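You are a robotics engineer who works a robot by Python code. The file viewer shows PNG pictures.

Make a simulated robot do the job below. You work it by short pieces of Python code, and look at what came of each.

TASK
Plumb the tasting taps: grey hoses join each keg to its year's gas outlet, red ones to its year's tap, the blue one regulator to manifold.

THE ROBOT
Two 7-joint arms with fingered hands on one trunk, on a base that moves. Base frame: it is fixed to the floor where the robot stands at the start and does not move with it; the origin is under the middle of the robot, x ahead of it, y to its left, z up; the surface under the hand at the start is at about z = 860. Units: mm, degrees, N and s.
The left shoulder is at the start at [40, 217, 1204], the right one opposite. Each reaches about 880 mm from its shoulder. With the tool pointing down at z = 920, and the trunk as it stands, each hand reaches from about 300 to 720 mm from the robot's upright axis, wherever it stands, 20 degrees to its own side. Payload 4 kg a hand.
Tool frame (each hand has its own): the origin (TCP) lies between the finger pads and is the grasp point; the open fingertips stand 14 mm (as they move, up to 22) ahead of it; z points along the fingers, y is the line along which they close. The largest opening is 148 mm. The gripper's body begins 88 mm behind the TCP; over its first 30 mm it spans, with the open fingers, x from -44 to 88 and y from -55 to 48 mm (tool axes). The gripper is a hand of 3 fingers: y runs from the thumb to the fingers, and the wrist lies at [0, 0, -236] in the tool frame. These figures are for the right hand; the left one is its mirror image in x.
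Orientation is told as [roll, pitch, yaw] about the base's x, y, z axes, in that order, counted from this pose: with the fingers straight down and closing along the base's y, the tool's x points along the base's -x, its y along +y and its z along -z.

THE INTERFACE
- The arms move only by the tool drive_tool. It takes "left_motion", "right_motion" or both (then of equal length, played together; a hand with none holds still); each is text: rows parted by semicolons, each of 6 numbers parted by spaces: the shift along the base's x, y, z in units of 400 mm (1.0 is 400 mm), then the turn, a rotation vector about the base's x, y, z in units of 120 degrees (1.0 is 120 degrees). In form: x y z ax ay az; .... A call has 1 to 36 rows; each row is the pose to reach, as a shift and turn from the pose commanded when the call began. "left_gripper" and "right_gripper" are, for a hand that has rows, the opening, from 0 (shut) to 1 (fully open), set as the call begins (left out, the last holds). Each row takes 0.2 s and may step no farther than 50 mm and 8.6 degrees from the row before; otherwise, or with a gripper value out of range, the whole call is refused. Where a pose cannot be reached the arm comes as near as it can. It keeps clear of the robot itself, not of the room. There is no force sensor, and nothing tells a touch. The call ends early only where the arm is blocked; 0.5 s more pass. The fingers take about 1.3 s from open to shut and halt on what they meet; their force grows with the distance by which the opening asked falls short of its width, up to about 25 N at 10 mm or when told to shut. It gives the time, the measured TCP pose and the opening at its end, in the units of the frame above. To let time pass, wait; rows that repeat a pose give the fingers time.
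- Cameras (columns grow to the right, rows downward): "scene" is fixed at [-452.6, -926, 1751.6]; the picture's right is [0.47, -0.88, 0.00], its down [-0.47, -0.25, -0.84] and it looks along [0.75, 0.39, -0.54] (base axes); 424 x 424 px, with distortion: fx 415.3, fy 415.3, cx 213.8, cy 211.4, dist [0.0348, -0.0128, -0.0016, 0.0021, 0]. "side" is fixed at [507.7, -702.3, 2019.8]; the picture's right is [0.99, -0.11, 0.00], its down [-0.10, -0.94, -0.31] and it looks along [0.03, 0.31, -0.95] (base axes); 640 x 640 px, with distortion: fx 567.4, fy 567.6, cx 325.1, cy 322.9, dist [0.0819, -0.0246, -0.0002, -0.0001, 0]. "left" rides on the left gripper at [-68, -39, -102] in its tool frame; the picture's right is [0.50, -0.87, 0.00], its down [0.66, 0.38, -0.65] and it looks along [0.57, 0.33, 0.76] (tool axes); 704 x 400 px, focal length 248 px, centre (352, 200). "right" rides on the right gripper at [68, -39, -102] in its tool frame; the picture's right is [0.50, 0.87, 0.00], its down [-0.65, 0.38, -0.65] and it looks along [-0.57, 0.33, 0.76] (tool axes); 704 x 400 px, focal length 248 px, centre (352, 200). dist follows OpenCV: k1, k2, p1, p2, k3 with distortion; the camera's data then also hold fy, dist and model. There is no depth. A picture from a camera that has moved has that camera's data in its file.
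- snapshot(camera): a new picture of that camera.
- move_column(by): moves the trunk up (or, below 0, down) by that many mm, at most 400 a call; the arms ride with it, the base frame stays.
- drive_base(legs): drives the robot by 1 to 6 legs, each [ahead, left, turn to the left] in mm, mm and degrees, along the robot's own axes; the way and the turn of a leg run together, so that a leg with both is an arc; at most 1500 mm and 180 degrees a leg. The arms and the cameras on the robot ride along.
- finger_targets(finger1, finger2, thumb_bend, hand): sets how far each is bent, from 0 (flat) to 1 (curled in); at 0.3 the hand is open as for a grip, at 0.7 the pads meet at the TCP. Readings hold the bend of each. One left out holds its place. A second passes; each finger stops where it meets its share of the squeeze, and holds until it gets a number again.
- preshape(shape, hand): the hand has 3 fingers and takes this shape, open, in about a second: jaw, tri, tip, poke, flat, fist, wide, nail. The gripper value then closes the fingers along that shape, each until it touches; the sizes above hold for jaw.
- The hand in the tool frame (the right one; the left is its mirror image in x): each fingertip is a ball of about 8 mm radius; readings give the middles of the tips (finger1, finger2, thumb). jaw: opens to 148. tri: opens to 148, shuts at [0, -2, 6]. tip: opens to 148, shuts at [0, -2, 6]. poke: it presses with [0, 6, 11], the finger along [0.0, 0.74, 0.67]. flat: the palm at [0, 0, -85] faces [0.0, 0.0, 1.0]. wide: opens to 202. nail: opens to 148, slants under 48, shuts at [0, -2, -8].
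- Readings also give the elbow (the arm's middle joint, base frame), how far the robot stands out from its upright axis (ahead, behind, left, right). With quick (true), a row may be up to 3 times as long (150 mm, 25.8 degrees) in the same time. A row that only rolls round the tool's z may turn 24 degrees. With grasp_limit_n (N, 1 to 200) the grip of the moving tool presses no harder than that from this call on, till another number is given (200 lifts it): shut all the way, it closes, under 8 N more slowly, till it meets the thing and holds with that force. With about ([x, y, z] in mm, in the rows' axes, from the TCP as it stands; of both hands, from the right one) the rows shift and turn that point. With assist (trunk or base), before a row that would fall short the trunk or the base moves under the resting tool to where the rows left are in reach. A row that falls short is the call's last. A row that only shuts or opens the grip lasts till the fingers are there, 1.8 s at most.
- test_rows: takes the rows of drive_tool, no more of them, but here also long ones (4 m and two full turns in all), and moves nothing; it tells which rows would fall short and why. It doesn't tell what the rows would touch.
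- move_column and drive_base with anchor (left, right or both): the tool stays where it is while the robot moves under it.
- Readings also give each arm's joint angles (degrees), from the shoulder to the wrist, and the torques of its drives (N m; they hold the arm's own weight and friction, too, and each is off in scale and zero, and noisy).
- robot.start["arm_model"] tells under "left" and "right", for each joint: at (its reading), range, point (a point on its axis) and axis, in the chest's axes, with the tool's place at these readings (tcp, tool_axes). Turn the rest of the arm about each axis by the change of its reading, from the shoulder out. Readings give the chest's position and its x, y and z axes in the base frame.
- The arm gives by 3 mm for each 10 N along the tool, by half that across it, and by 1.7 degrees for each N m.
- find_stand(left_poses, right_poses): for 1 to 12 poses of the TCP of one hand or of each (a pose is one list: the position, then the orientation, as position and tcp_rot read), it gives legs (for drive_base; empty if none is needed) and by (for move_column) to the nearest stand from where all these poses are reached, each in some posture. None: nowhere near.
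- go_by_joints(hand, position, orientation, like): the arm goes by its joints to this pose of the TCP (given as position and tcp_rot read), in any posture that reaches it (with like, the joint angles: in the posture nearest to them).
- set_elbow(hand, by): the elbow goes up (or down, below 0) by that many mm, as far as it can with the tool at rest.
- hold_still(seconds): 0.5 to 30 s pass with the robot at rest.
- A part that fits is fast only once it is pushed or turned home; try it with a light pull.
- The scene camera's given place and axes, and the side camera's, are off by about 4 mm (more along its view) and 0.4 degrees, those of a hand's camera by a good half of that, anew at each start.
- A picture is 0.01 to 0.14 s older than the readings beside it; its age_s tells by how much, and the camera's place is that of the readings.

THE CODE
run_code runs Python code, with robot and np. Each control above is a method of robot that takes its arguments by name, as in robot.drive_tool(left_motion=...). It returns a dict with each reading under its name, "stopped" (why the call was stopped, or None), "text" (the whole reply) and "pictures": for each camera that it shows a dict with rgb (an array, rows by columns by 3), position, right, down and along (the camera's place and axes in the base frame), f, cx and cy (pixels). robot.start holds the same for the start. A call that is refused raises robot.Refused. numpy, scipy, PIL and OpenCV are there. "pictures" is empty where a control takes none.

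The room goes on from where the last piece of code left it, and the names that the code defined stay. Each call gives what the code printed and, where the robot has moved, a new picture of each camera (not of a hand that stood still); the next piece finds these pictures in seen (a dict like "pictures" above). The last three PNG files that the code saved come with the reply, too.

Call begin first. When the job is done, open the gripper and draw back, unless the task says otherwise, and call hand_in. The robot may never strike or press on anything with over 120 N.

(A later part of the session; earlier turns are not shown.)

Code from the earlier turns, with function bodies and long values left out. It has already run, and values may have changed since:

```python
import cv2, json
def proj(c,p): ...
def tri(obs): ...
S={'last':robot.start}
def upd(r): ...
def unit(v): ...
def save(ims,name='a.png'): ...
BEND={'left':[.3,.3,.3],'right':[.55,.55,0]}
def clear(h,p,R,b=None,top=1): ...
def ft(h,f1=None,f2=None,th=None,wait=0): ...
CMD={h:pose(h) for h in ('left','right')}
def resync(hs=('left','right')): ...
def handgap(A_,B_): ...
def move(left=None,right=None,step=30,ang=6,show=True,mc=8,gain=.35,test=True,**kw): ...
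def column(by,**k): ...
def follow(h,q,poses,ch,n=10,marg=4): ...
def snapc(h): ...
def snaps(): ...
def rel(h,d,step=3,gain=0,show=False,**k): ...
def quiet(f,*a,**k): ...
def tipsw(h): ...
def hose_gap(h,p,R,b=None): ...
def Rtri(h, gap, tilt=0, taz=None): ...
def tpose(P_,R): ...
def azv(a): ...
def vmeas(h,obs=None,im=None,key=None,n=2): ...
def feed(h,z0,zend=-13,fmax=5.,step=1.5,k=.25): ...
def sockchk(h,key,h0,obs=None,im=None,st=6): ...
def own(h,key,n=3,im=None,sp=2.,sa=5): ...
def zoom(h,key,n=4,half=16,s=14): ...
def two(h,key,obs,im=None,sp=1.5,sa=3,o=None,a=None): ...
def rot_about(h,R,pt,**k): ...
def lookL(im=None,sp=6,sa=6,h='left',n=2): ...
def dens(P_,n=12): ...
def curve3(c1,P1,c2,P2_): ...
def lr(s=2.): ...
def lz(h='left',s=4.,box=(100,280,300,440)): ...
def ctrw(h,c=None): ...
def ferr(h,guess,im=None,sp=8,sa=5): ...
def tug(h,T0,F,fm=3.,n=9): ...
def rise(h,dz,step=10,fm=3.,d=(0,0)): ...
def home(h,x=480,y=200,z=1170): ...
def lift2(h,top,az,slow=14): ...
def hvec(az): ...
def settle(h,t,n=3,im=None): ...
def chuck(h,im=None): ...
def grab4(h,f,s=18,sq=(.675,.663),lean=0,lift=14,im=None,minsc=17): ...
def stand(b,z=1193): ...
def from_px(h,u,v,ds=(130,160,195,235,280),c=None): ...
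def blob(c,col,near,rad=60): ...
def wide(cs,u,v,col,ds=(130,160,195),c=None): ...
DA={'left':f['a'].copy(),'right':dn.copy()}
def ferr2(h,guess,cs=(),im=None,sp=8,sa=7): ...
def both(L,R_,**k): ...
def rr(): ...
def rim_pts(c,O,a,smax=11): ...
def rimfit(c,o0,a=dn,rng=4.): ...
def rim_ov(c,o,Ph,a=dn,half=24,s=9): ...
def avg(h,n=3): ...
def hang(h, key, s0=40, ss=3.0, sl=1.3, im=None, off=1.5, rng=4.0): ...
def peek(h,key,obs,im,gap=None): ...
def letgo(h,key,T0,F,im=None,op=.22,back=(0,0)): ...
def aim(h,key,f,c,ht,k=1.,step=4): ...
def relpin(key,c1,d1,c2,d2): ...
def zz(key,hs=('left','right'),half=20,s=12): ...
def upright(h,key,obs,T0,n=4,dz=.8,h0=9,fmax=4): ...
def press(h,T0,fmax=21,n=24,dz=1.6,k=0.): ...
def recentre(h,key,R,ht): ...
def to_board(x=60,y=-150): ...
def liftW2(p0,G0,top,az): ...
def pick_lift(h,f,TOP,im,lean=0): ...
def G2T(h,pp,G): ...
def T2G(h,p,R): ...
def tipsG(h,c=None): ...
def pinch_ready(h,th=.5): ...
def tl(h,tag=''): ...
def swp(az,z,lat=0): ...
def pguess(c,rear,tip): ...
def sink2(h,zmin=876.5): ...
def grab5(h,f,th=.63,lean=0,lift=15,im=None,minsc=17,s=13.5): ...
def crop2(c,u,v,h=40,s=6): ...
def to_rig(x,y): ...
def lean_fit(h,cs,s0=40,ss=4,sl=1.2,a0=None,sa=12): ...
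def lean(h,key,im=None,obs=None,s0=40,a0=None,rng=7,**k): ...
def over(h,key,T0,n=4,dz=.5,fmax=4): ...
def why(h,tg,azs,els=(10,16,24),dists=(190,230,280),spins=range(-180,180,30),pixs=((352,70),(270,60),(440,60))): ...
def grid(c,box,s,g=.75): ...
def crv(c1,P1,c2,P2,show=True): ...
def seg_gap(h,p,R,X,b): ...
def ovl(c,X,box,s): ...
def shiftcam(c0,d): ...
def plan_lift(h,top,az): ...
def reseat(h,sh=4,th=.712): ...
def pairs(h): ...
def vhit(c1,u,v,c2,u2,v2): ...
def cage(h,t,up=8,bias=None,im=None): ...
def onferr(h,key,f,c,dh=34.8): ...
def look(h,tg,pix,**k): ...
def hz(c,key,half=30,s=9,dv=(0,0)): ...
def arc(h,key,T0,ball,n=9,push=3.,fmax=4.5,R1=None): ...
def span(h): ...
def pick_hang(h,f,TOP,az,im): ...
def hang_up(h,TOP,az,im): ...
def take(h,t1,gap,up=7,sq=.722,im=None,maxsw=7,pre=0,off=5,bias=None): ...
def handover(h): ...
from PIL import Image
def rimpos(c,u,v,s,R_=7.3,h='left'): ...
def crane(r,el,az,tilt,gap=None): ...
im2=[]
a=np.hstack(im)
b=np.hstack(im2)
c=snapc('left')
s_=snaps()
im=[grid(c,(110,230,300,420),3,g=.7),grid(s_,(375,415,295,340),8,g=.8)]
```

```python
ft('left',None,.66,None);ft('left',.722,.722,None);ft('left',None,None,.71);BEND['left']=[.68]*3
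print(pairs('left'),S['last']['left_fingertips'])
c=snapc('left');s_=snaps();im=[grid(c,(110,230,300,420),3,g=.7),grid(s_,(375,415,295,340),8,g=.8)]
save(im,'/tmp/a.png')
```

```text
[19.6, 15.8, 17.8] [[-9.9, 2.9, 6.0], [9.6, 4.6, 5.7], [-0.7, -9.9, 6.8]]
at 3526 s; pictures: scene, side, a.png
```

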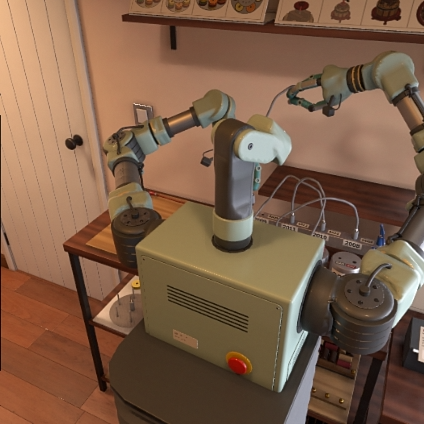

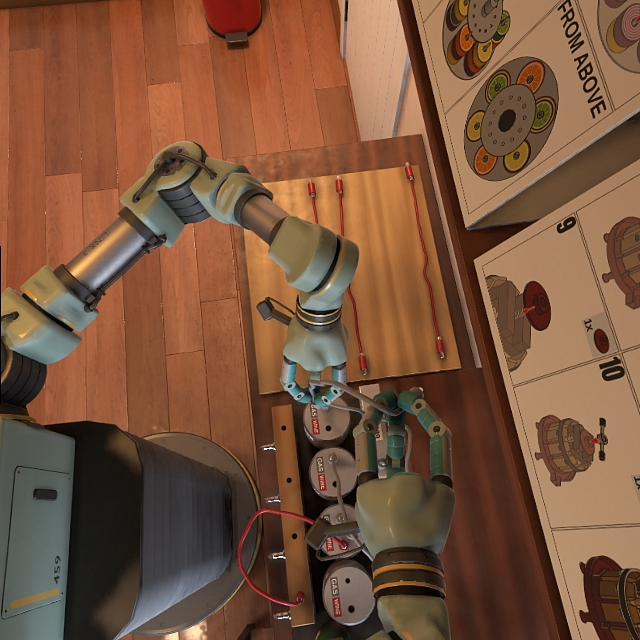

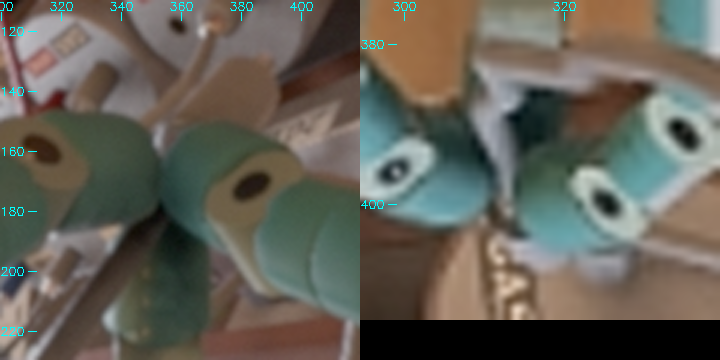

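```python
W1=(tpose([505,-525,1290],Rtri('left',-90,30)),tpose([520,-760,1360],Rtri('right',85,45)))
W2=(tpose([500,-580,1390],Rtri('left',-80,32)),tpose([470,-770,1240],Rtri('right',85,32)))
W3=(tpose([490,-625,1435],Rtri('left',-75,32)),tpose([455,-735,1165],Rtri('right',80,30)))
for w in (W1,W2,W3): print(clear('left',*w[0]),clear('right',*w[1]),handgap(*w),hose_gap('right',*w[1]),np.linalg.norm(w[0][0]-w[1][0]))
print(follow('left',S['last']['left_joint angles'],[w[0] for w in (W1,W2,W3)],None),follow('right',S['last']['right_joint angles'],[w[1] for w in (W1,W2,W3)],None))
for w in (W1,W2): both(*w);print(pairs('left'),pairs('right'))
```

```text
(68.8, 'upper', 'wrist') (78.8, 'upper', 'wrist') 214.9074586696497 153.13475743176807 252.29969599277172
(90.9, 'upper', 'wrist') (147.3, 'upper', 'wrist') 193.18643690339226 88.61744700697459 248.83071917504947
(108.6, 'upper', 'f2_0') (127.0, 'plugW3', 'f3_2') 166.44614920141254 47.86782819153699 295.8169330092535
(array([ 119.13,   27.72,  -60.22,   81.8 ,  160.  , -123.95,   41.12]), np.float64(11.321327444371606)) (array([ 93.97,  39.15, -71.12, 120.45, 129.19, -91.34,  30.58]), np.float64(0.004101276061456303))
[19.2, 15.8, 18.7] [15.5, 16.1, 16.7]
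Traceback (most recent call last):
  File "code471", line 6, in <module>
    for w in (W1,W2): both(*w);print(pairs('left'),pairs('right'))
                      ~~~~^^^^
  File "code267", line 2, in both
    k.setdefault('show',False);k.setdefault('step',12);k.setdefault('ang',4);return move(left=L,right=R_,**k)
                                                                                    ~~~~^^^^^^^^^^^^^^^^^^^^^
  File "code16", line 79, in move
    if 'short' in t and 'no row' not in t.lower() and 'none' not in t.lower(): raise RuntimeError(t[:900])
                                                                               ^^^^^^^^^^^^^^^^^^^^^^^^^^^
RuntimeError: left hand would fall short: row 8, 9, 11 (row 8: joint 5 at its end (1 is at the shoulder); short by 11.0 mm and 1.0 degrees; another posture of the arm reaches the last pose; with assist the robot looks for a place from which the rows are in reach)
left fingertips at the last pose, as now bent (base frame): [[492.0, -584.0, 1392.0], [510.0, -583.0, 1393.0], [499.0, -572.0, 1384.0]]
right fingertips at the last pose, as now bent (base frame): [[463.0, -767.0, 1242.0], [478.0, -768.0, 1244.0], [470.0, -779.0, 1234.0]]
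at 3531 s; pictures: scene, right, left, side
```

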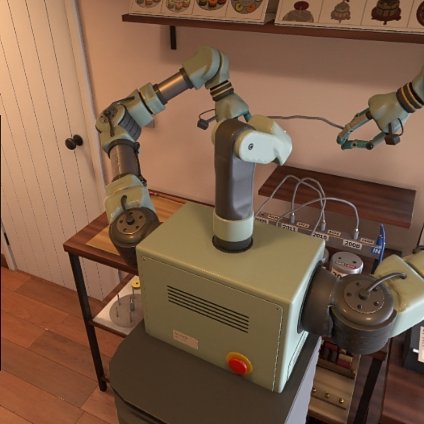

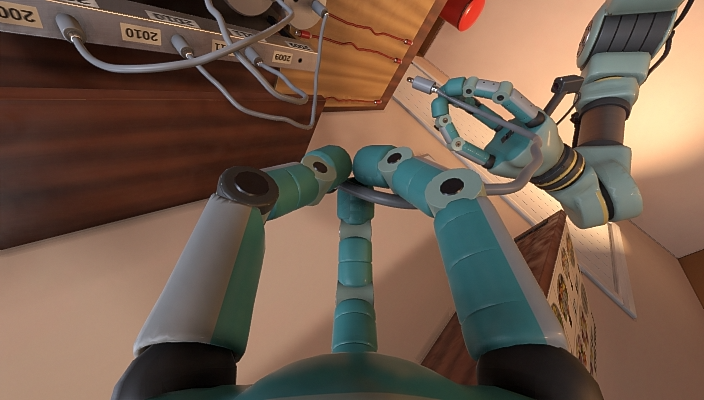

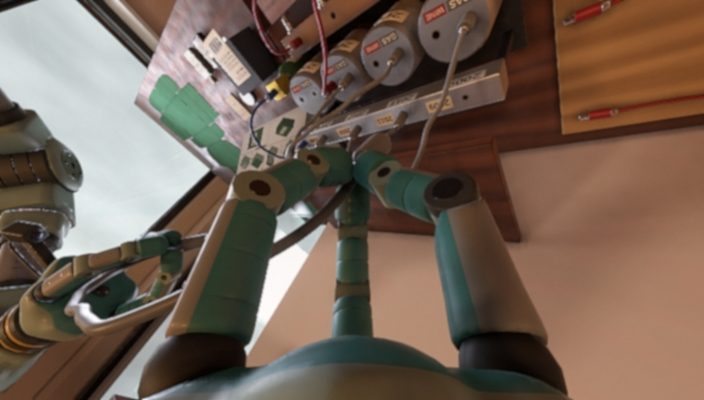

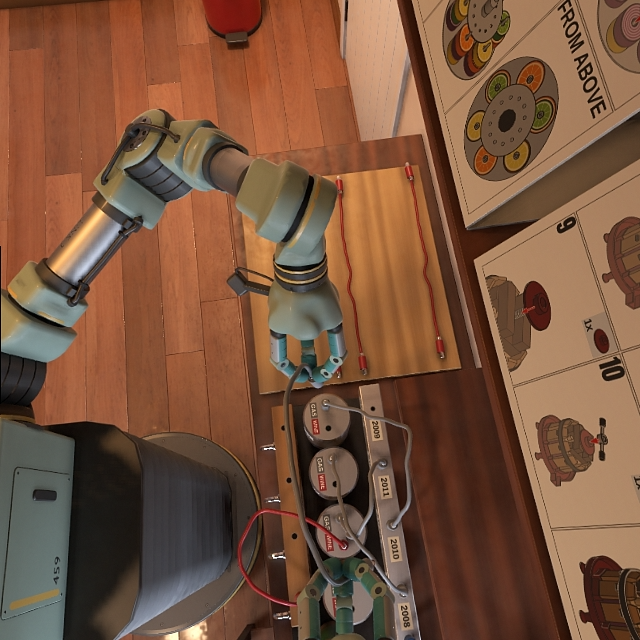

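```python
move(right=tpose([470,-770,1200],Rtri('right',85,32)),step=12,ang=4,show=False);print(pairs('right'))
for h in ('left','right'): print(clear(h,CMD[h][0]+[0,0,130],CMD[h][1]))
print(S['last']['chest'] if 'chest' in S['last'] else [k for k in S['last'] if 'chest' in k])
```

```text
[15.5, 16.1, 16.7]
(61.4, 'upper', 'wrist')
(123.5, 'upper', 'wrist')
['chest position', 'chest axes']
at 3535 s; pictures: scene, right, side
```

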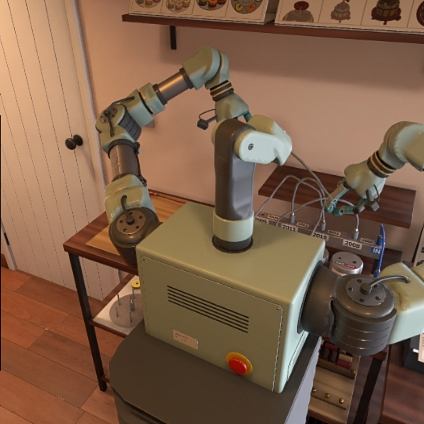

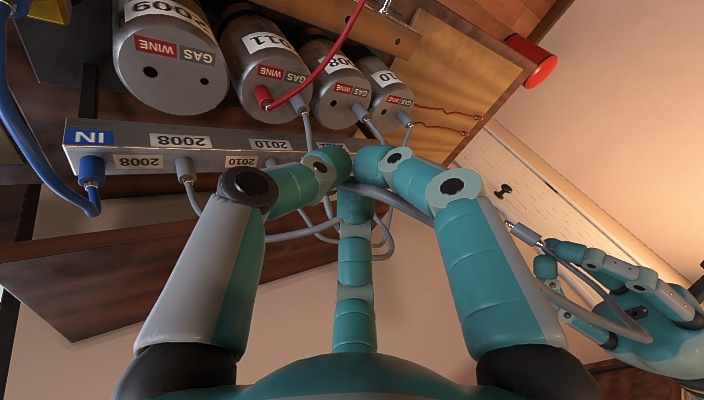

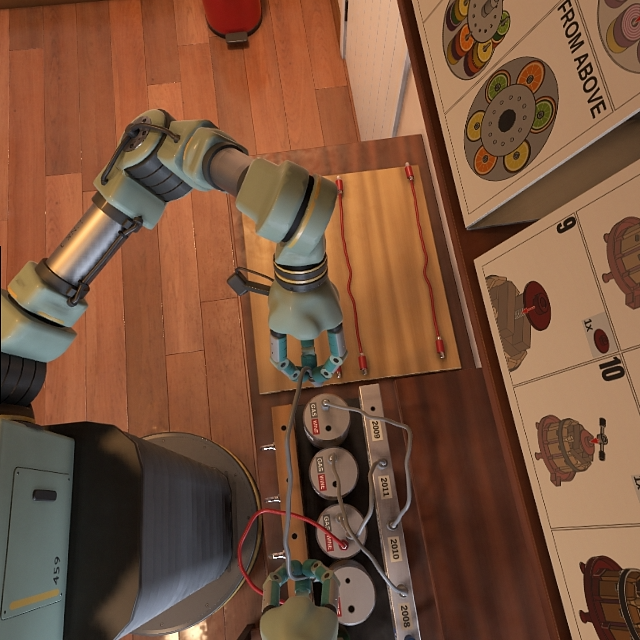

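```python
column(135)
W=[tpose([468,-725,1230],Rtri('right',82,30)),tpose([465,-640,1150],Rtri('right',80,30))]
for w in W: print(clear('right',*w),handgap(CMD['left'],w),hose_gap('right',*w))
print(follow('right',S['last']['right_joint angles'],W,None))
for w in W: move(right=w,step=12,ang=4,show=False);print(pairs('right'),pairs('left'))
c=snapc('right');s_=snaps();save([cv2.resize(c['rgb'][0:400,152:552],None,fx=2,fy=2),grid(s_,(320,520,230,380),4,g=.8)],'/tmp/a.png')
```

```text
chest [43.1, -689.2, 1334.1] None
(155.3, 'upper', 'wrist') 199.47303138256765 74.30636105475158
(110.6, 'plugG2', 'f3_2') 152.8715268109998 48.87644344146454
(array([ 82.49,  24.42, -75.65, 116.84, 108.63, -87.4 ,  36.83]), np.float64(0.003240505277352559))
[15.5, 16.1, 16.7] [19.2, 15.8, 18.7]
[15.5, 16.1, 16.7] [19.2, 15.8, 18.7]
at 3541 s; pictures: scene, right, left, side, a.png
```

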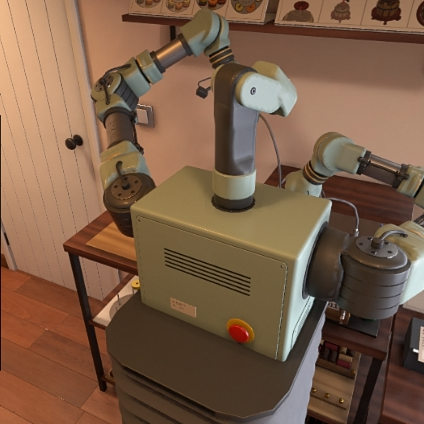

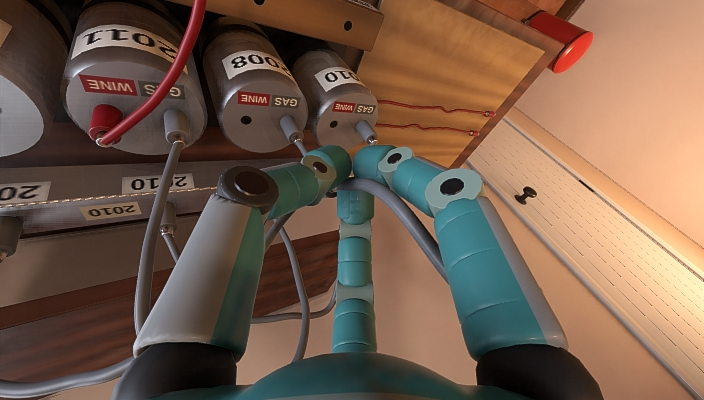

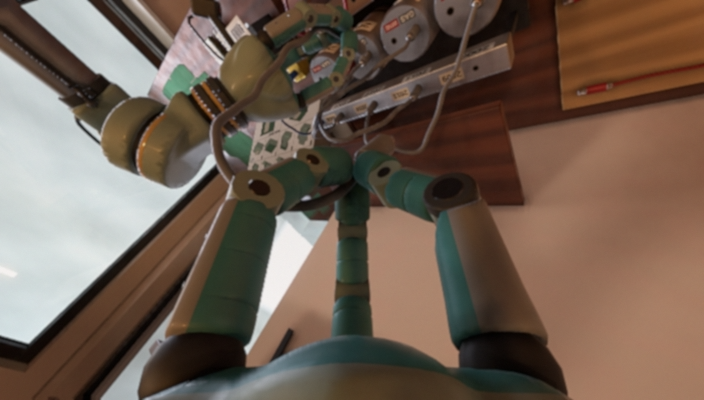

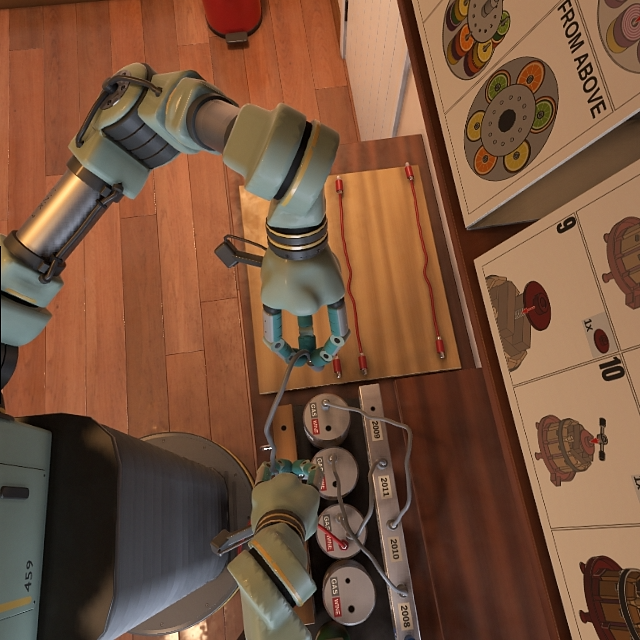

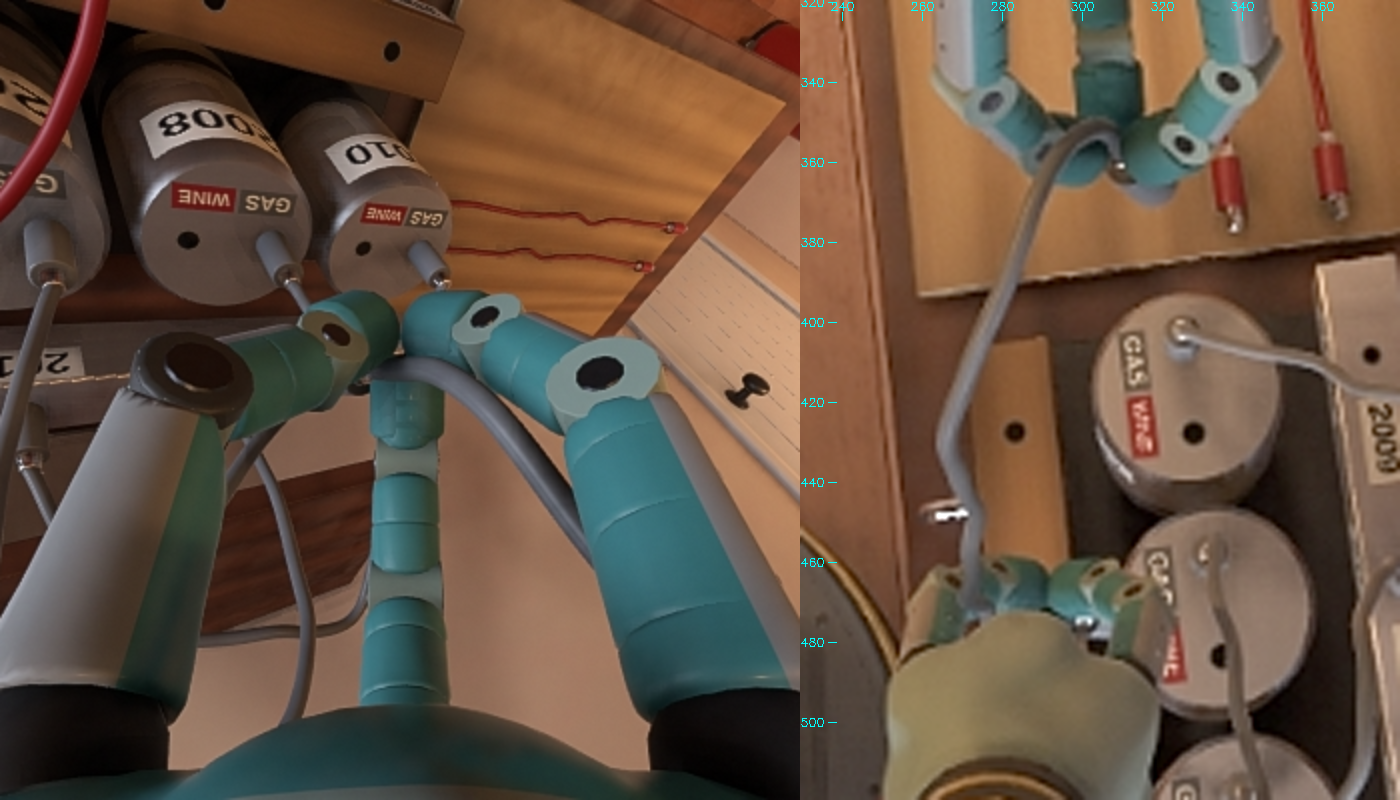

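```python
print(ctrw('left'))
w=tpose([452,-632,1098],Rtri('right',80,30));print(clear('right',*w),hose_gap('right',*w),hose_gap('right',*w,b=[.58]*3))
move(right=w,step=8,ang=4,show=False);print(pairs('right'),pairs('left'))
c=snapc('right');s_=snaps();cl=snapc('left');save([cv2.resize(c['rgb'][0:400,202:552],None,fx=1.5,fy=1.5),grid(s_,(340,500,240,340),4,g=.8),cv2.resize(cl['rgb'][0:200,200:400],None,fx=2.5,fy=2.5)],'/tmp/a.png')
```

```text
[ 504.17 -525.49 1370.2 ]
(72.1, 'plugG2', 'f2_2') 35.83180561120951 29.995097905013125
[14.6, 16.1, 16.0] [19.6, 16.0, 18.8]
at 3543 s; pictures: scene, right, side, a.png
```

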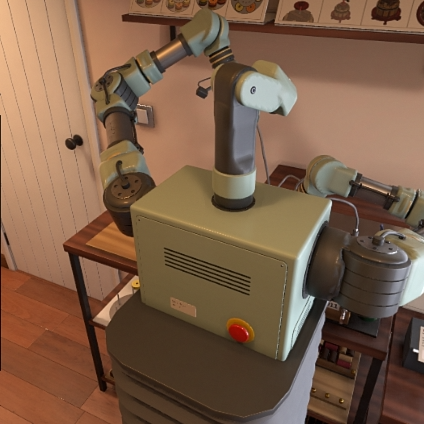

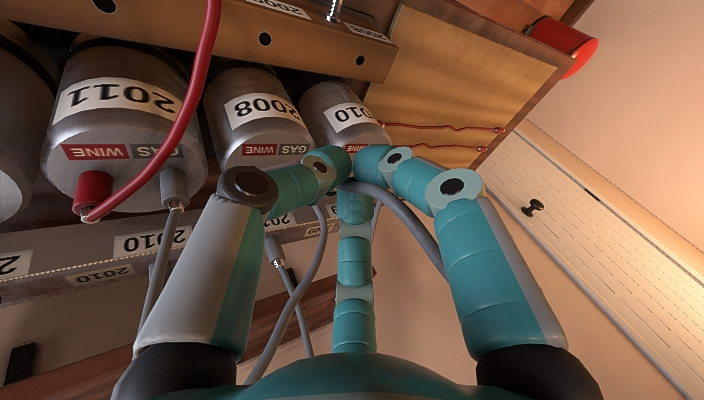

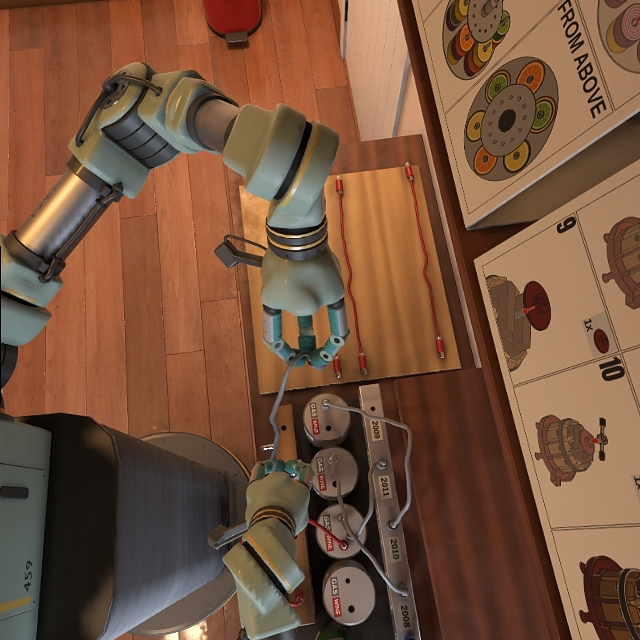

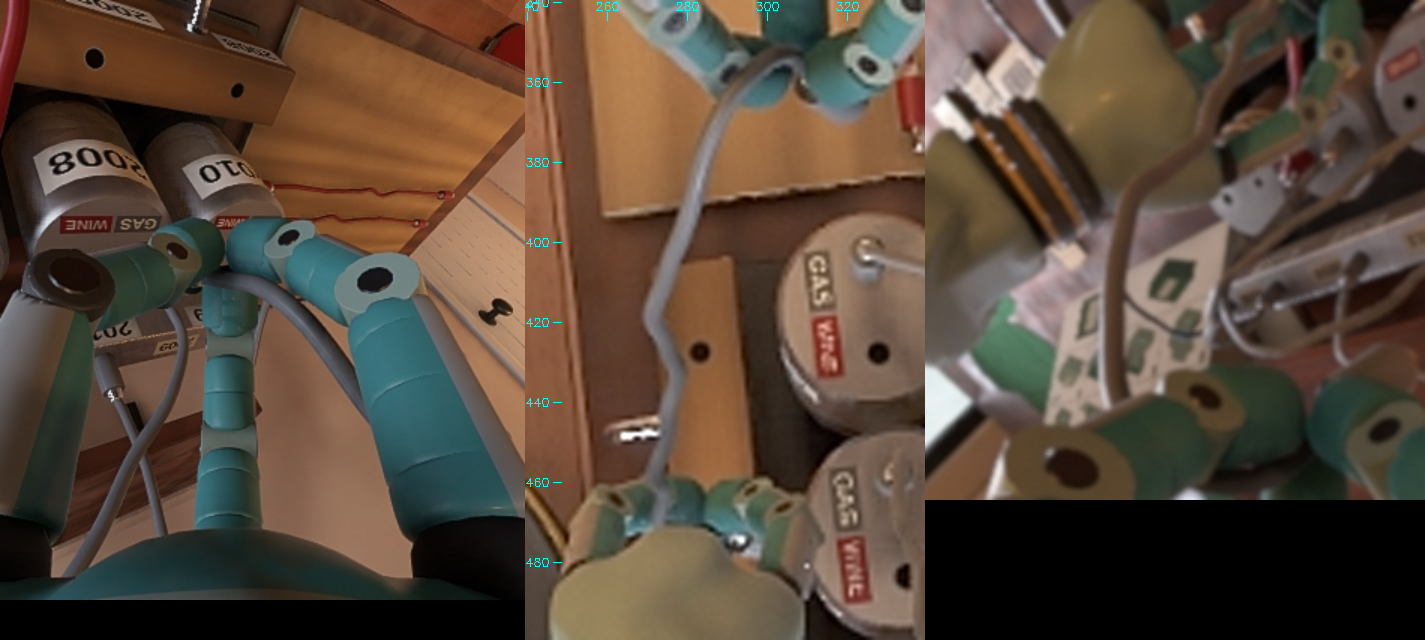

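```python
im=[]
for b in (.675,.645):
    ft('right',b,b,b);upd(robot.hold_still(seconds=.7));im.append(grid(snapc('right'),(100,260,280,440),3,g=.8))
s_=snaps();im.append(grid(s_,(430,500,250,320),6,g=.8))
save(im,'/tmp/a.png')
```

```text
at 3547 s; pictures: scene, right, side, a.png
```

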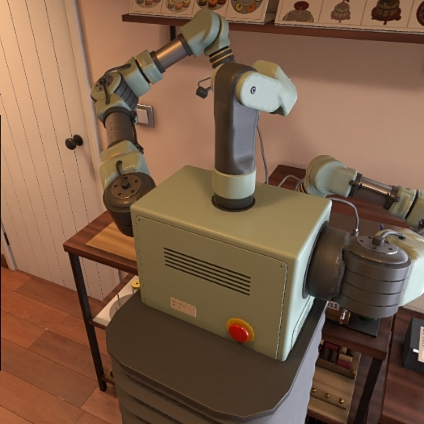

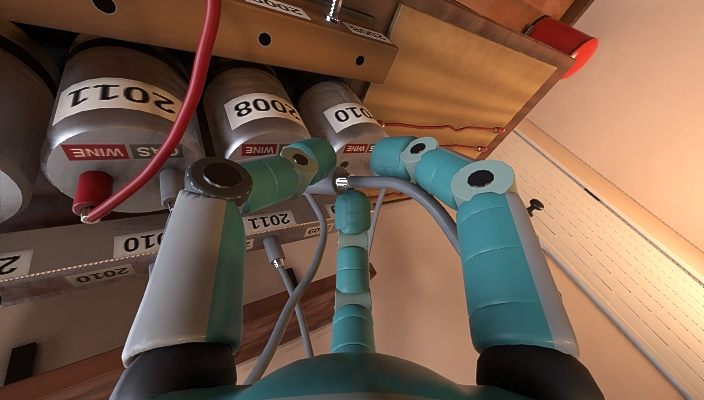

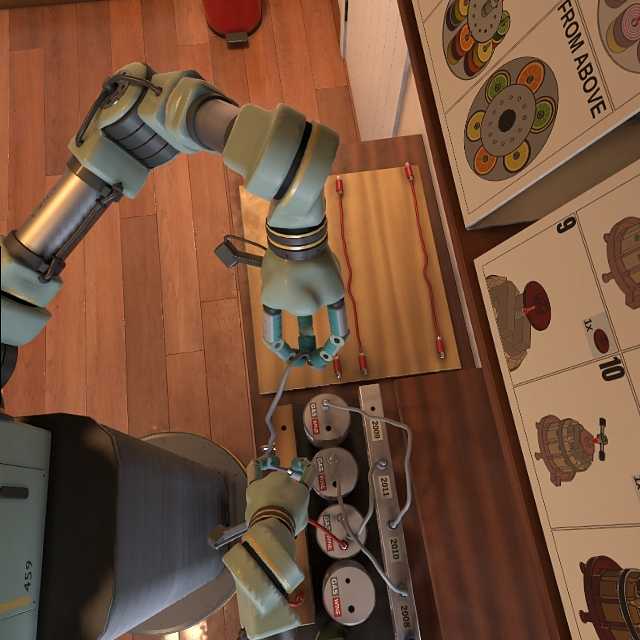

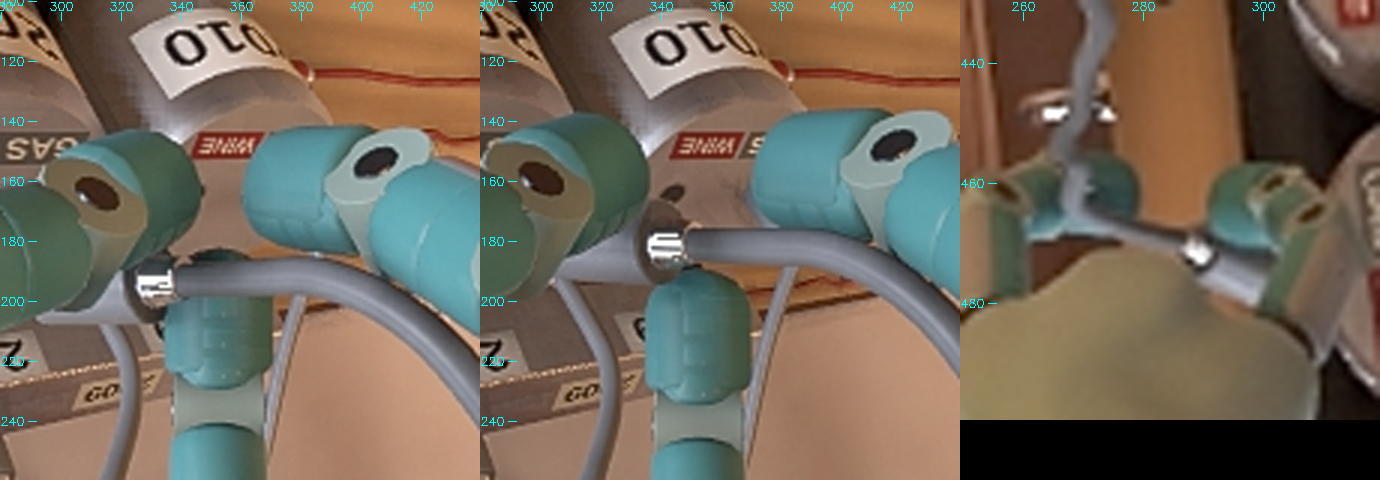

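```python
im=[]
for b in (.61,.55):
    ft('right',b,b,b);upd(robot.hold_still(seconds=.7));im.append(grid(snapc('right'),(90,270,260,440),2,g=.8))
upd(robot.hold_still(seconds=.6));im.append(grid(snapc('right'),(90,270,260,440),2,g=.8))
s_=snaps();im.append(grid(s_,(430,500,250,320),5,g=.8))
save(im,'/tmp/a.png')
```

```text
at 3550 s; pictures: scene, right, side, a.png
```

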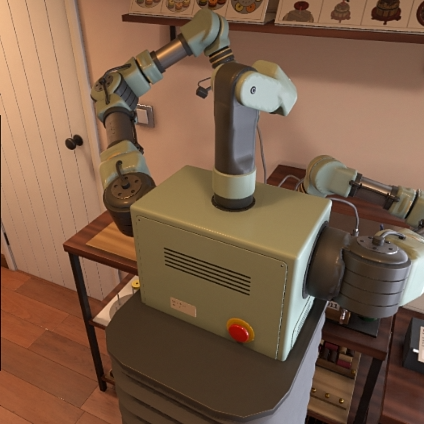

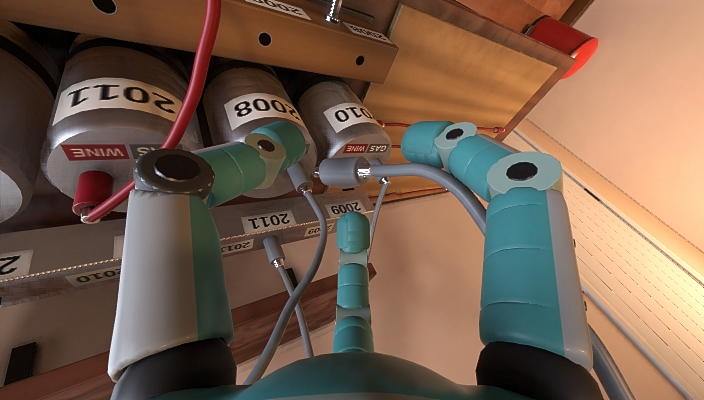

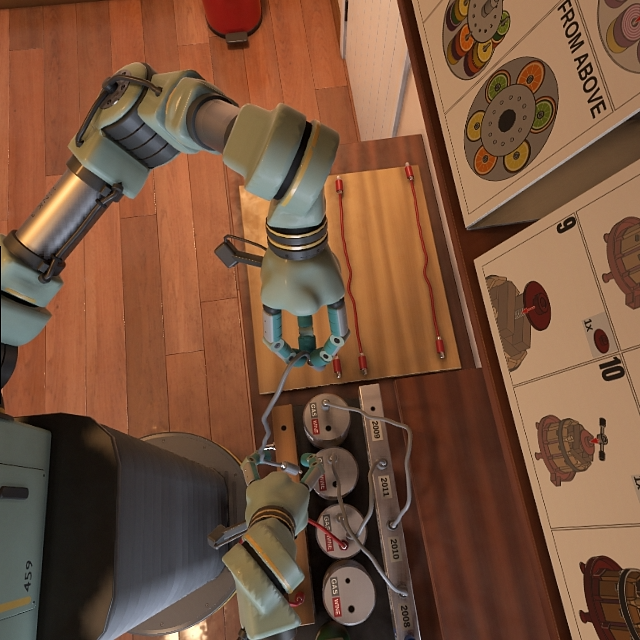

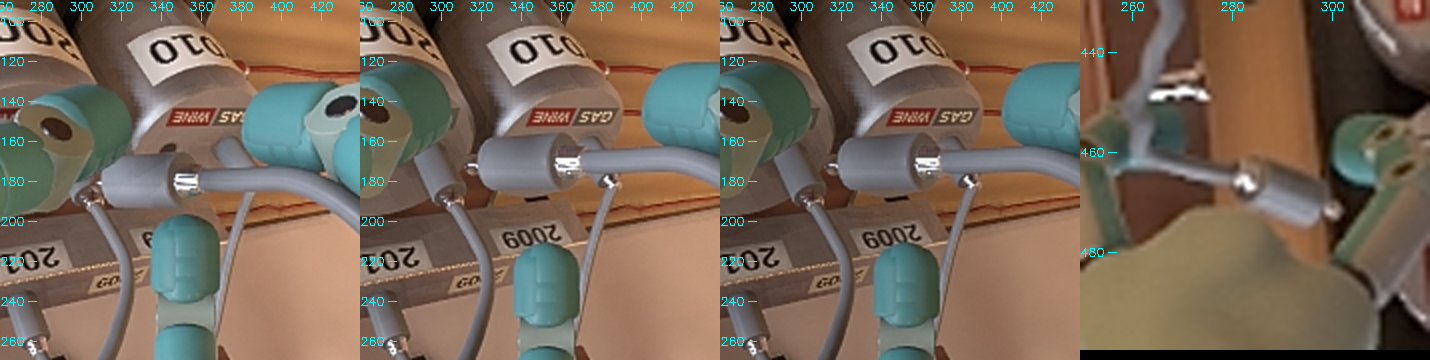

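```python
c=snapc('right')
for a,b in [((316,174),(300,471.5)),((371,171),(281,465.5)),((440,178),(262,461))]: print(tri([(c,*a),(s_,*b)]))
print(tipsw('right'),ctrw('right'))
quiet(rel,'right',[-12,-5,-15],step=2);upd(robot.hold_still(seconds=1))
im=[grid(snapc('right'),(90,290,280,500),3,g=.8)];s_=snaps();im.append(grid(s_,(420,500,240,320),7,g=.8))
save(im,'/tmp/a.png')
```

```text
(array([ 474.13, -636.41, 1069.68]), array([1.45, 1.45]))
(array([ 445.59, -625.17, 1097.9 ]), array([0.31, 0.31]))
(array([ 420.28, -618.57, 1127.98]), array([1.48, 1.48]))
[[ 422.98 -612.07 1106.23]
 [ 484.52 -621.83 1105.13]
 [ 445.64 -663.66 1078.89]] [ 451.09 -633.03 1096.81]
at 3554 s; pictures: scene, right, side, a.png
```

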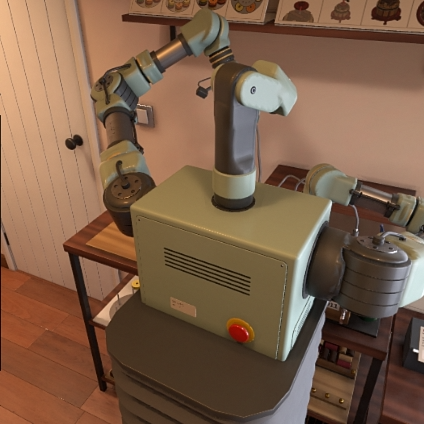

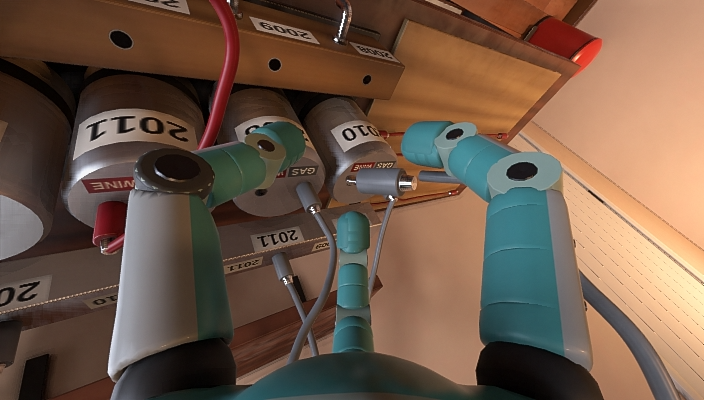

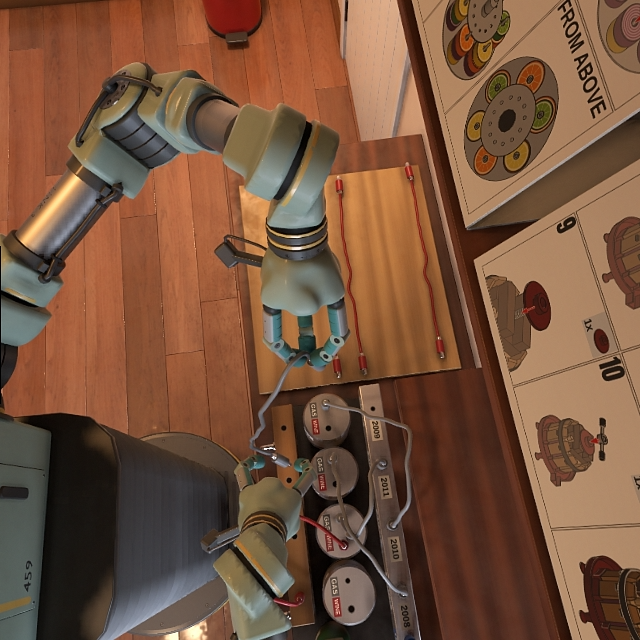

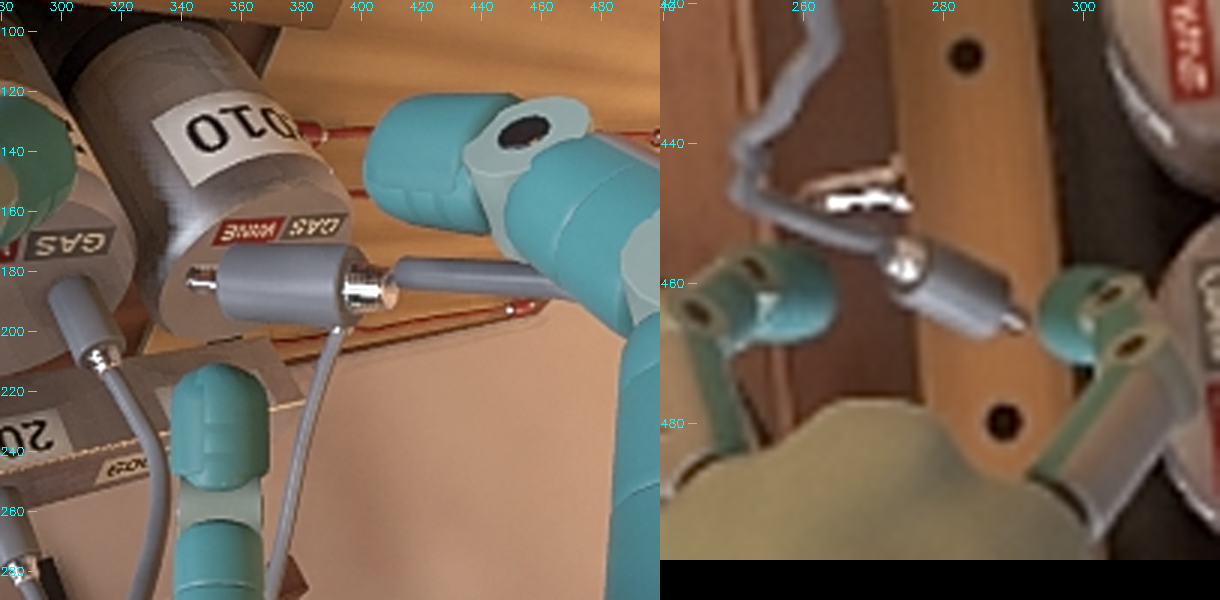

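```python
T=[]
for i in range(2):
    c=snapc('right');s_=snaps();DA['right']=unit([.62,-.35,-.68]);t1,f,c=ferr2('right',tri([(c,412,186),(s_,274,457)])[0],cs=[s_],sp=4,sa=6);T.append(t1)
q0=S['last']['right_joint angles'];print(q0)
for g,tl in ((0,40),(15,40),(30,38),(45,35)):
    R=Rtri('right',g,tl);w=tpose(t1-hvec(g)*50,R);w2=tpose(t1,R)
    print(g,follow('right',q0,[tpose(ctrw('right')+[-30,-30,0],CMD['right'][1]),w,w2],None),clear('right',*w2),handgap(CMD['left'],w2),np.degrees(np.arccos(R[:,2]@DA['right'])))
```

```text
top [ 429.  -605.3 1097.7] tool [15.9 33.8  8.2] a [ 0.47 -0.32 -0.83] sc 20 t 3553.7
  top [ 431.9 -610.5 1099.7] tool [12.2 30.9  4.2] a [ 0.62 -0.28 -0.73] sc 15 t 3553.7
[74.7, 24.7, -79.8, 122.3, 96.5, -84.7, 40.4]
0 (array([ 124.5 ,  -19.  , -122.92,  123.2 ,   90.92,  -77.79,  168.  ]), np.float64(28.55898224016313)) (93.6, 'plugG2', 'f2_2') 174.48488611378065 16.495967779667087
15 (array([  96.96,   -1.86, -106.47,  131.46,   87.17, -114.54,  160.13]), np.float64(12.056262006004415)) (87.6, 'plugG2', 'f2_2') 186.55593098637326 26.107901565359857
30 (array([  81.85,    8.33,  -92.61,  133.93,   82.82, -117.33,  131.83]), np.float64(14.9303317349783)) (82.0, 'plugG2', 'f2_2') 187.21321504443313 35.003608855711555
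45 (array([  78.48,   14.55,  -86.51,  132.44,   81.57, -104.06,  103.16]), np.float64(9.797292713976237)) (77.8, 'plugG2', 'f2_2') 179.98561285246114 42.7373853952368
at 3559 s; pictures: none, as the robot has not moved
```

```python
move(right=tpose([440,-700,1110],Rtri('right',80,30)),step=6,show=False)
r=upd(robot.drive_base(legs=[[-120,0,0]],anchor='left'));resync();print(r['stopped'],r['robot x, y, heading'],ctrw('left'),ctrw('right'),pairs('left'),S['last']['left_joint angles'])
q0=S['last']['right_joint angles'];print(q0)
for g,tl in ((0,40),(15,40),(30,38)):
    R=Rtri('right',g,tl);w=tpose(t1-hvec(g)*50,R);w2=tpose(t1,R)
    print(g,follow('right',q0,[w,w2],None),clear('right',*w2),handgap(CMD['left'],w2),np.degrees(np.arccos(R[:,2]@DA['right'])))
```

```text
None [-84.7, -685.9, -0.5] [ 505.56 -526.08 1371.59] [ 320.02 -700.03 1109.71] [19.6, 16.3, 18.3] [109.6, 29.4, -76.6, 54.2, 163.9, -128.3, -7.0]
[77.3, 35.0, -76.2, 127.1, 104.7, -85.1, 35.3]
0 (array([  86.6 ,    1.49,  -95.38,  106.88,   86.72, -118.92,  144.95]), np.float64(0.02928086113822597)) (93.6, 'plugG2', 'f2_2') 175.2574871329497 16.495967779667087
15 (array([  80.15,    8.13,  -88.35,  112.13,   77.46, -111.98,  122.75]), np.float64(0.022918117268387522)) (87.6, 'plugG2', 'f2_2') 187.14832143996813 26.107901565359857
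30 (array([  76.89,   13.49,  -82.82,  112.8 ,   75.54, -100.14,   97.71]), np.float64(0.015089514213741526)) (82.0, 'plugG2', 'f2_2') 187.63195676816457 35.003608855711555
at 3565 s; pictures: scene, right, side
```

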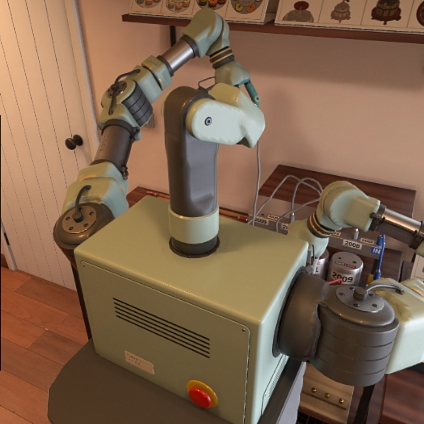

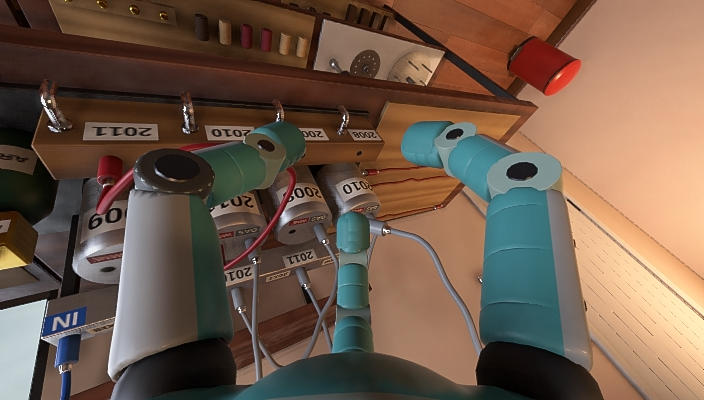

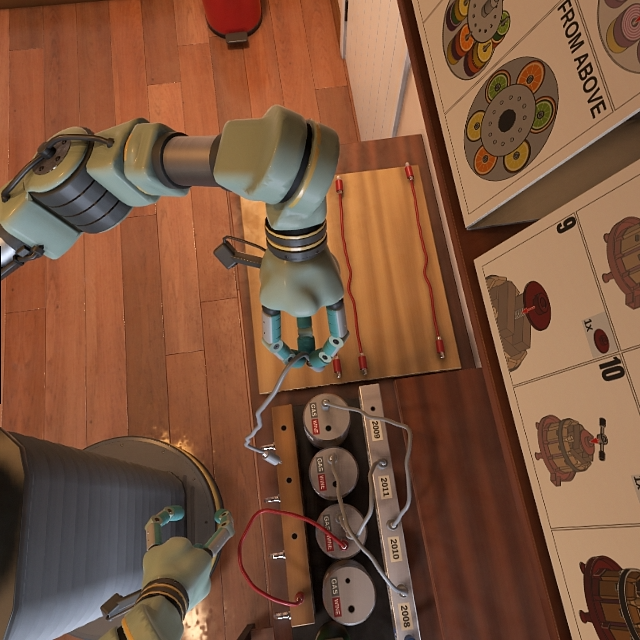

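```python
gr=-8;RR=Rtri('right',gr,48)
w=tpose(t1-hvec(gr)*75+[0,0,-15],RR)
print(follow('right',S['last']['right_joint angles'],[tpose([330,-640,1095],Rtri('right',30,42)),w,tpose(t1,RR)],None),hose_gap('right',*w),clear('right',*w))
move(right=tpose([330,-640,1095],Rtri('right',30,42)),step=12,ang=6,show=False)
move(right=w,step=8,ang=5,show=False)
c=snapc('right');s_=snaps();save([grid(c,(60,330,240,520),3,g=.8),grid(s_,(400,500,190,300),6,g=.8)],'/tmp/a.png');print(proj(c,t1),proj(s_,t1))
```

```text
(array([ 110.65,  -13.3 , -124.  ,  105.71,   87.76,  -93.56,  164.36]), np.float64(22.836863340159475)) 71.73337673364527 (134.0, 'keg', 'f1_2')
Traceback (most recent call last):
  File "code480", line 5, in <module>
    move(right=w,step=8,ang=5,show=False)
    ~~~~^^^^^^^^^^^^^^^^^^^^^^^^^^^^^^^^^
  File "code16", line 79, in move
    if 'short' in t and 'no row' not in t.lower() and 'none' not in t.lower(): raise RuntimeError(t[:900])
                                                                               ^^^^^^^^^^^^^^^^^^^^^^^^^^^
RuntimeError: right hand would fall short: row 7, 8 (row 7: joint 7 at its end (1 is at the shoulder); short by 7.0 mm and 6.0 degrees; another posture of the arm reaches the last pose; with assist the robot looks for a place from which the rows are in reach)
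right fingertips at the last pose, as now bent (base frame): [[373.0, -570.0, 1099.0], [364.0, -632.0, 1099.0], [332.0, -596.0, 1059.0]]
at 3570 s; pictures: scene, right, side
```

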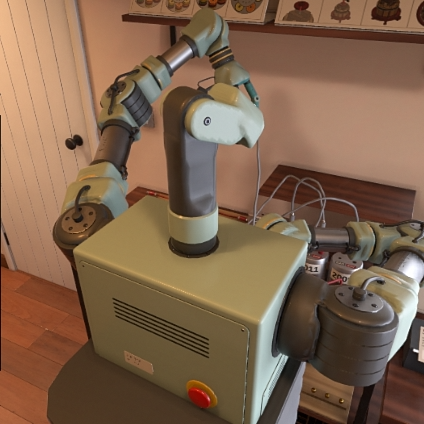

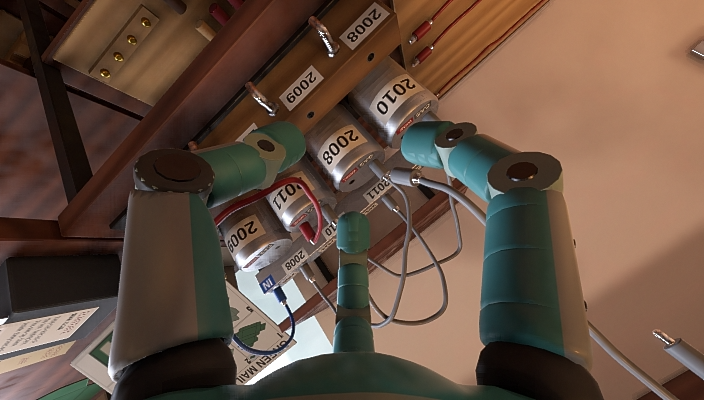

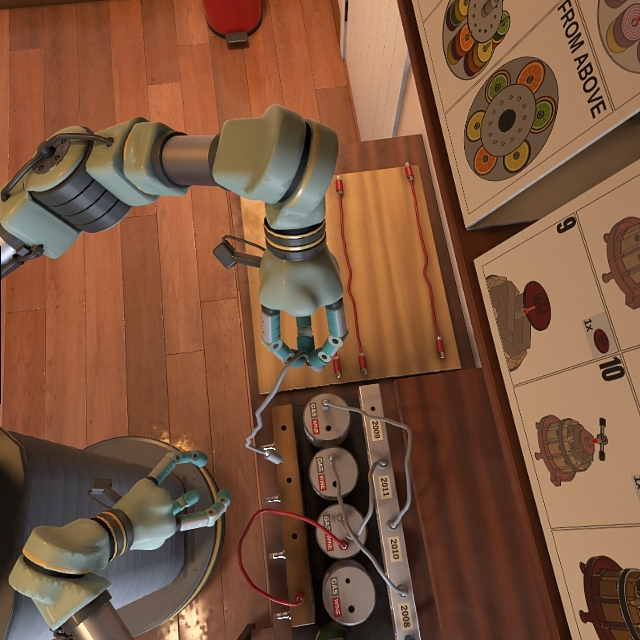

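```python
for gr,tl,tz in ((5,44,180),(8,44,178),(10,42,180),(12,42,185)):
    RR=Rtri('right',gr,tl,tz);w=tpose(t1-hvec(gr)*70+[0,0,-10],RR)
    q,e=follow('right',S['last']['right_joint angles'],[w,tpose(t1,RR)],None);print(gr,q,e)
    if e<.5: break
move(right=w,step=8,ang=5,show=False)
c=snapc('right');s_=snaps();save([grid(c,(60,330,240,520),3,g=.8),grid(s_,(400,500,190,300),6,g=.8)],'/tmp/a.png');print(proj(c,t1),proj(s_,t1))
```

```text
5 [  82.63    1.46  -93.56  108.49   83.41 -125.63  142.58] 0.014173146080031191
[424.41 176.4 ] [271.75 456.91]
at 3572 s; pictures: scene, right, side, a.png
```

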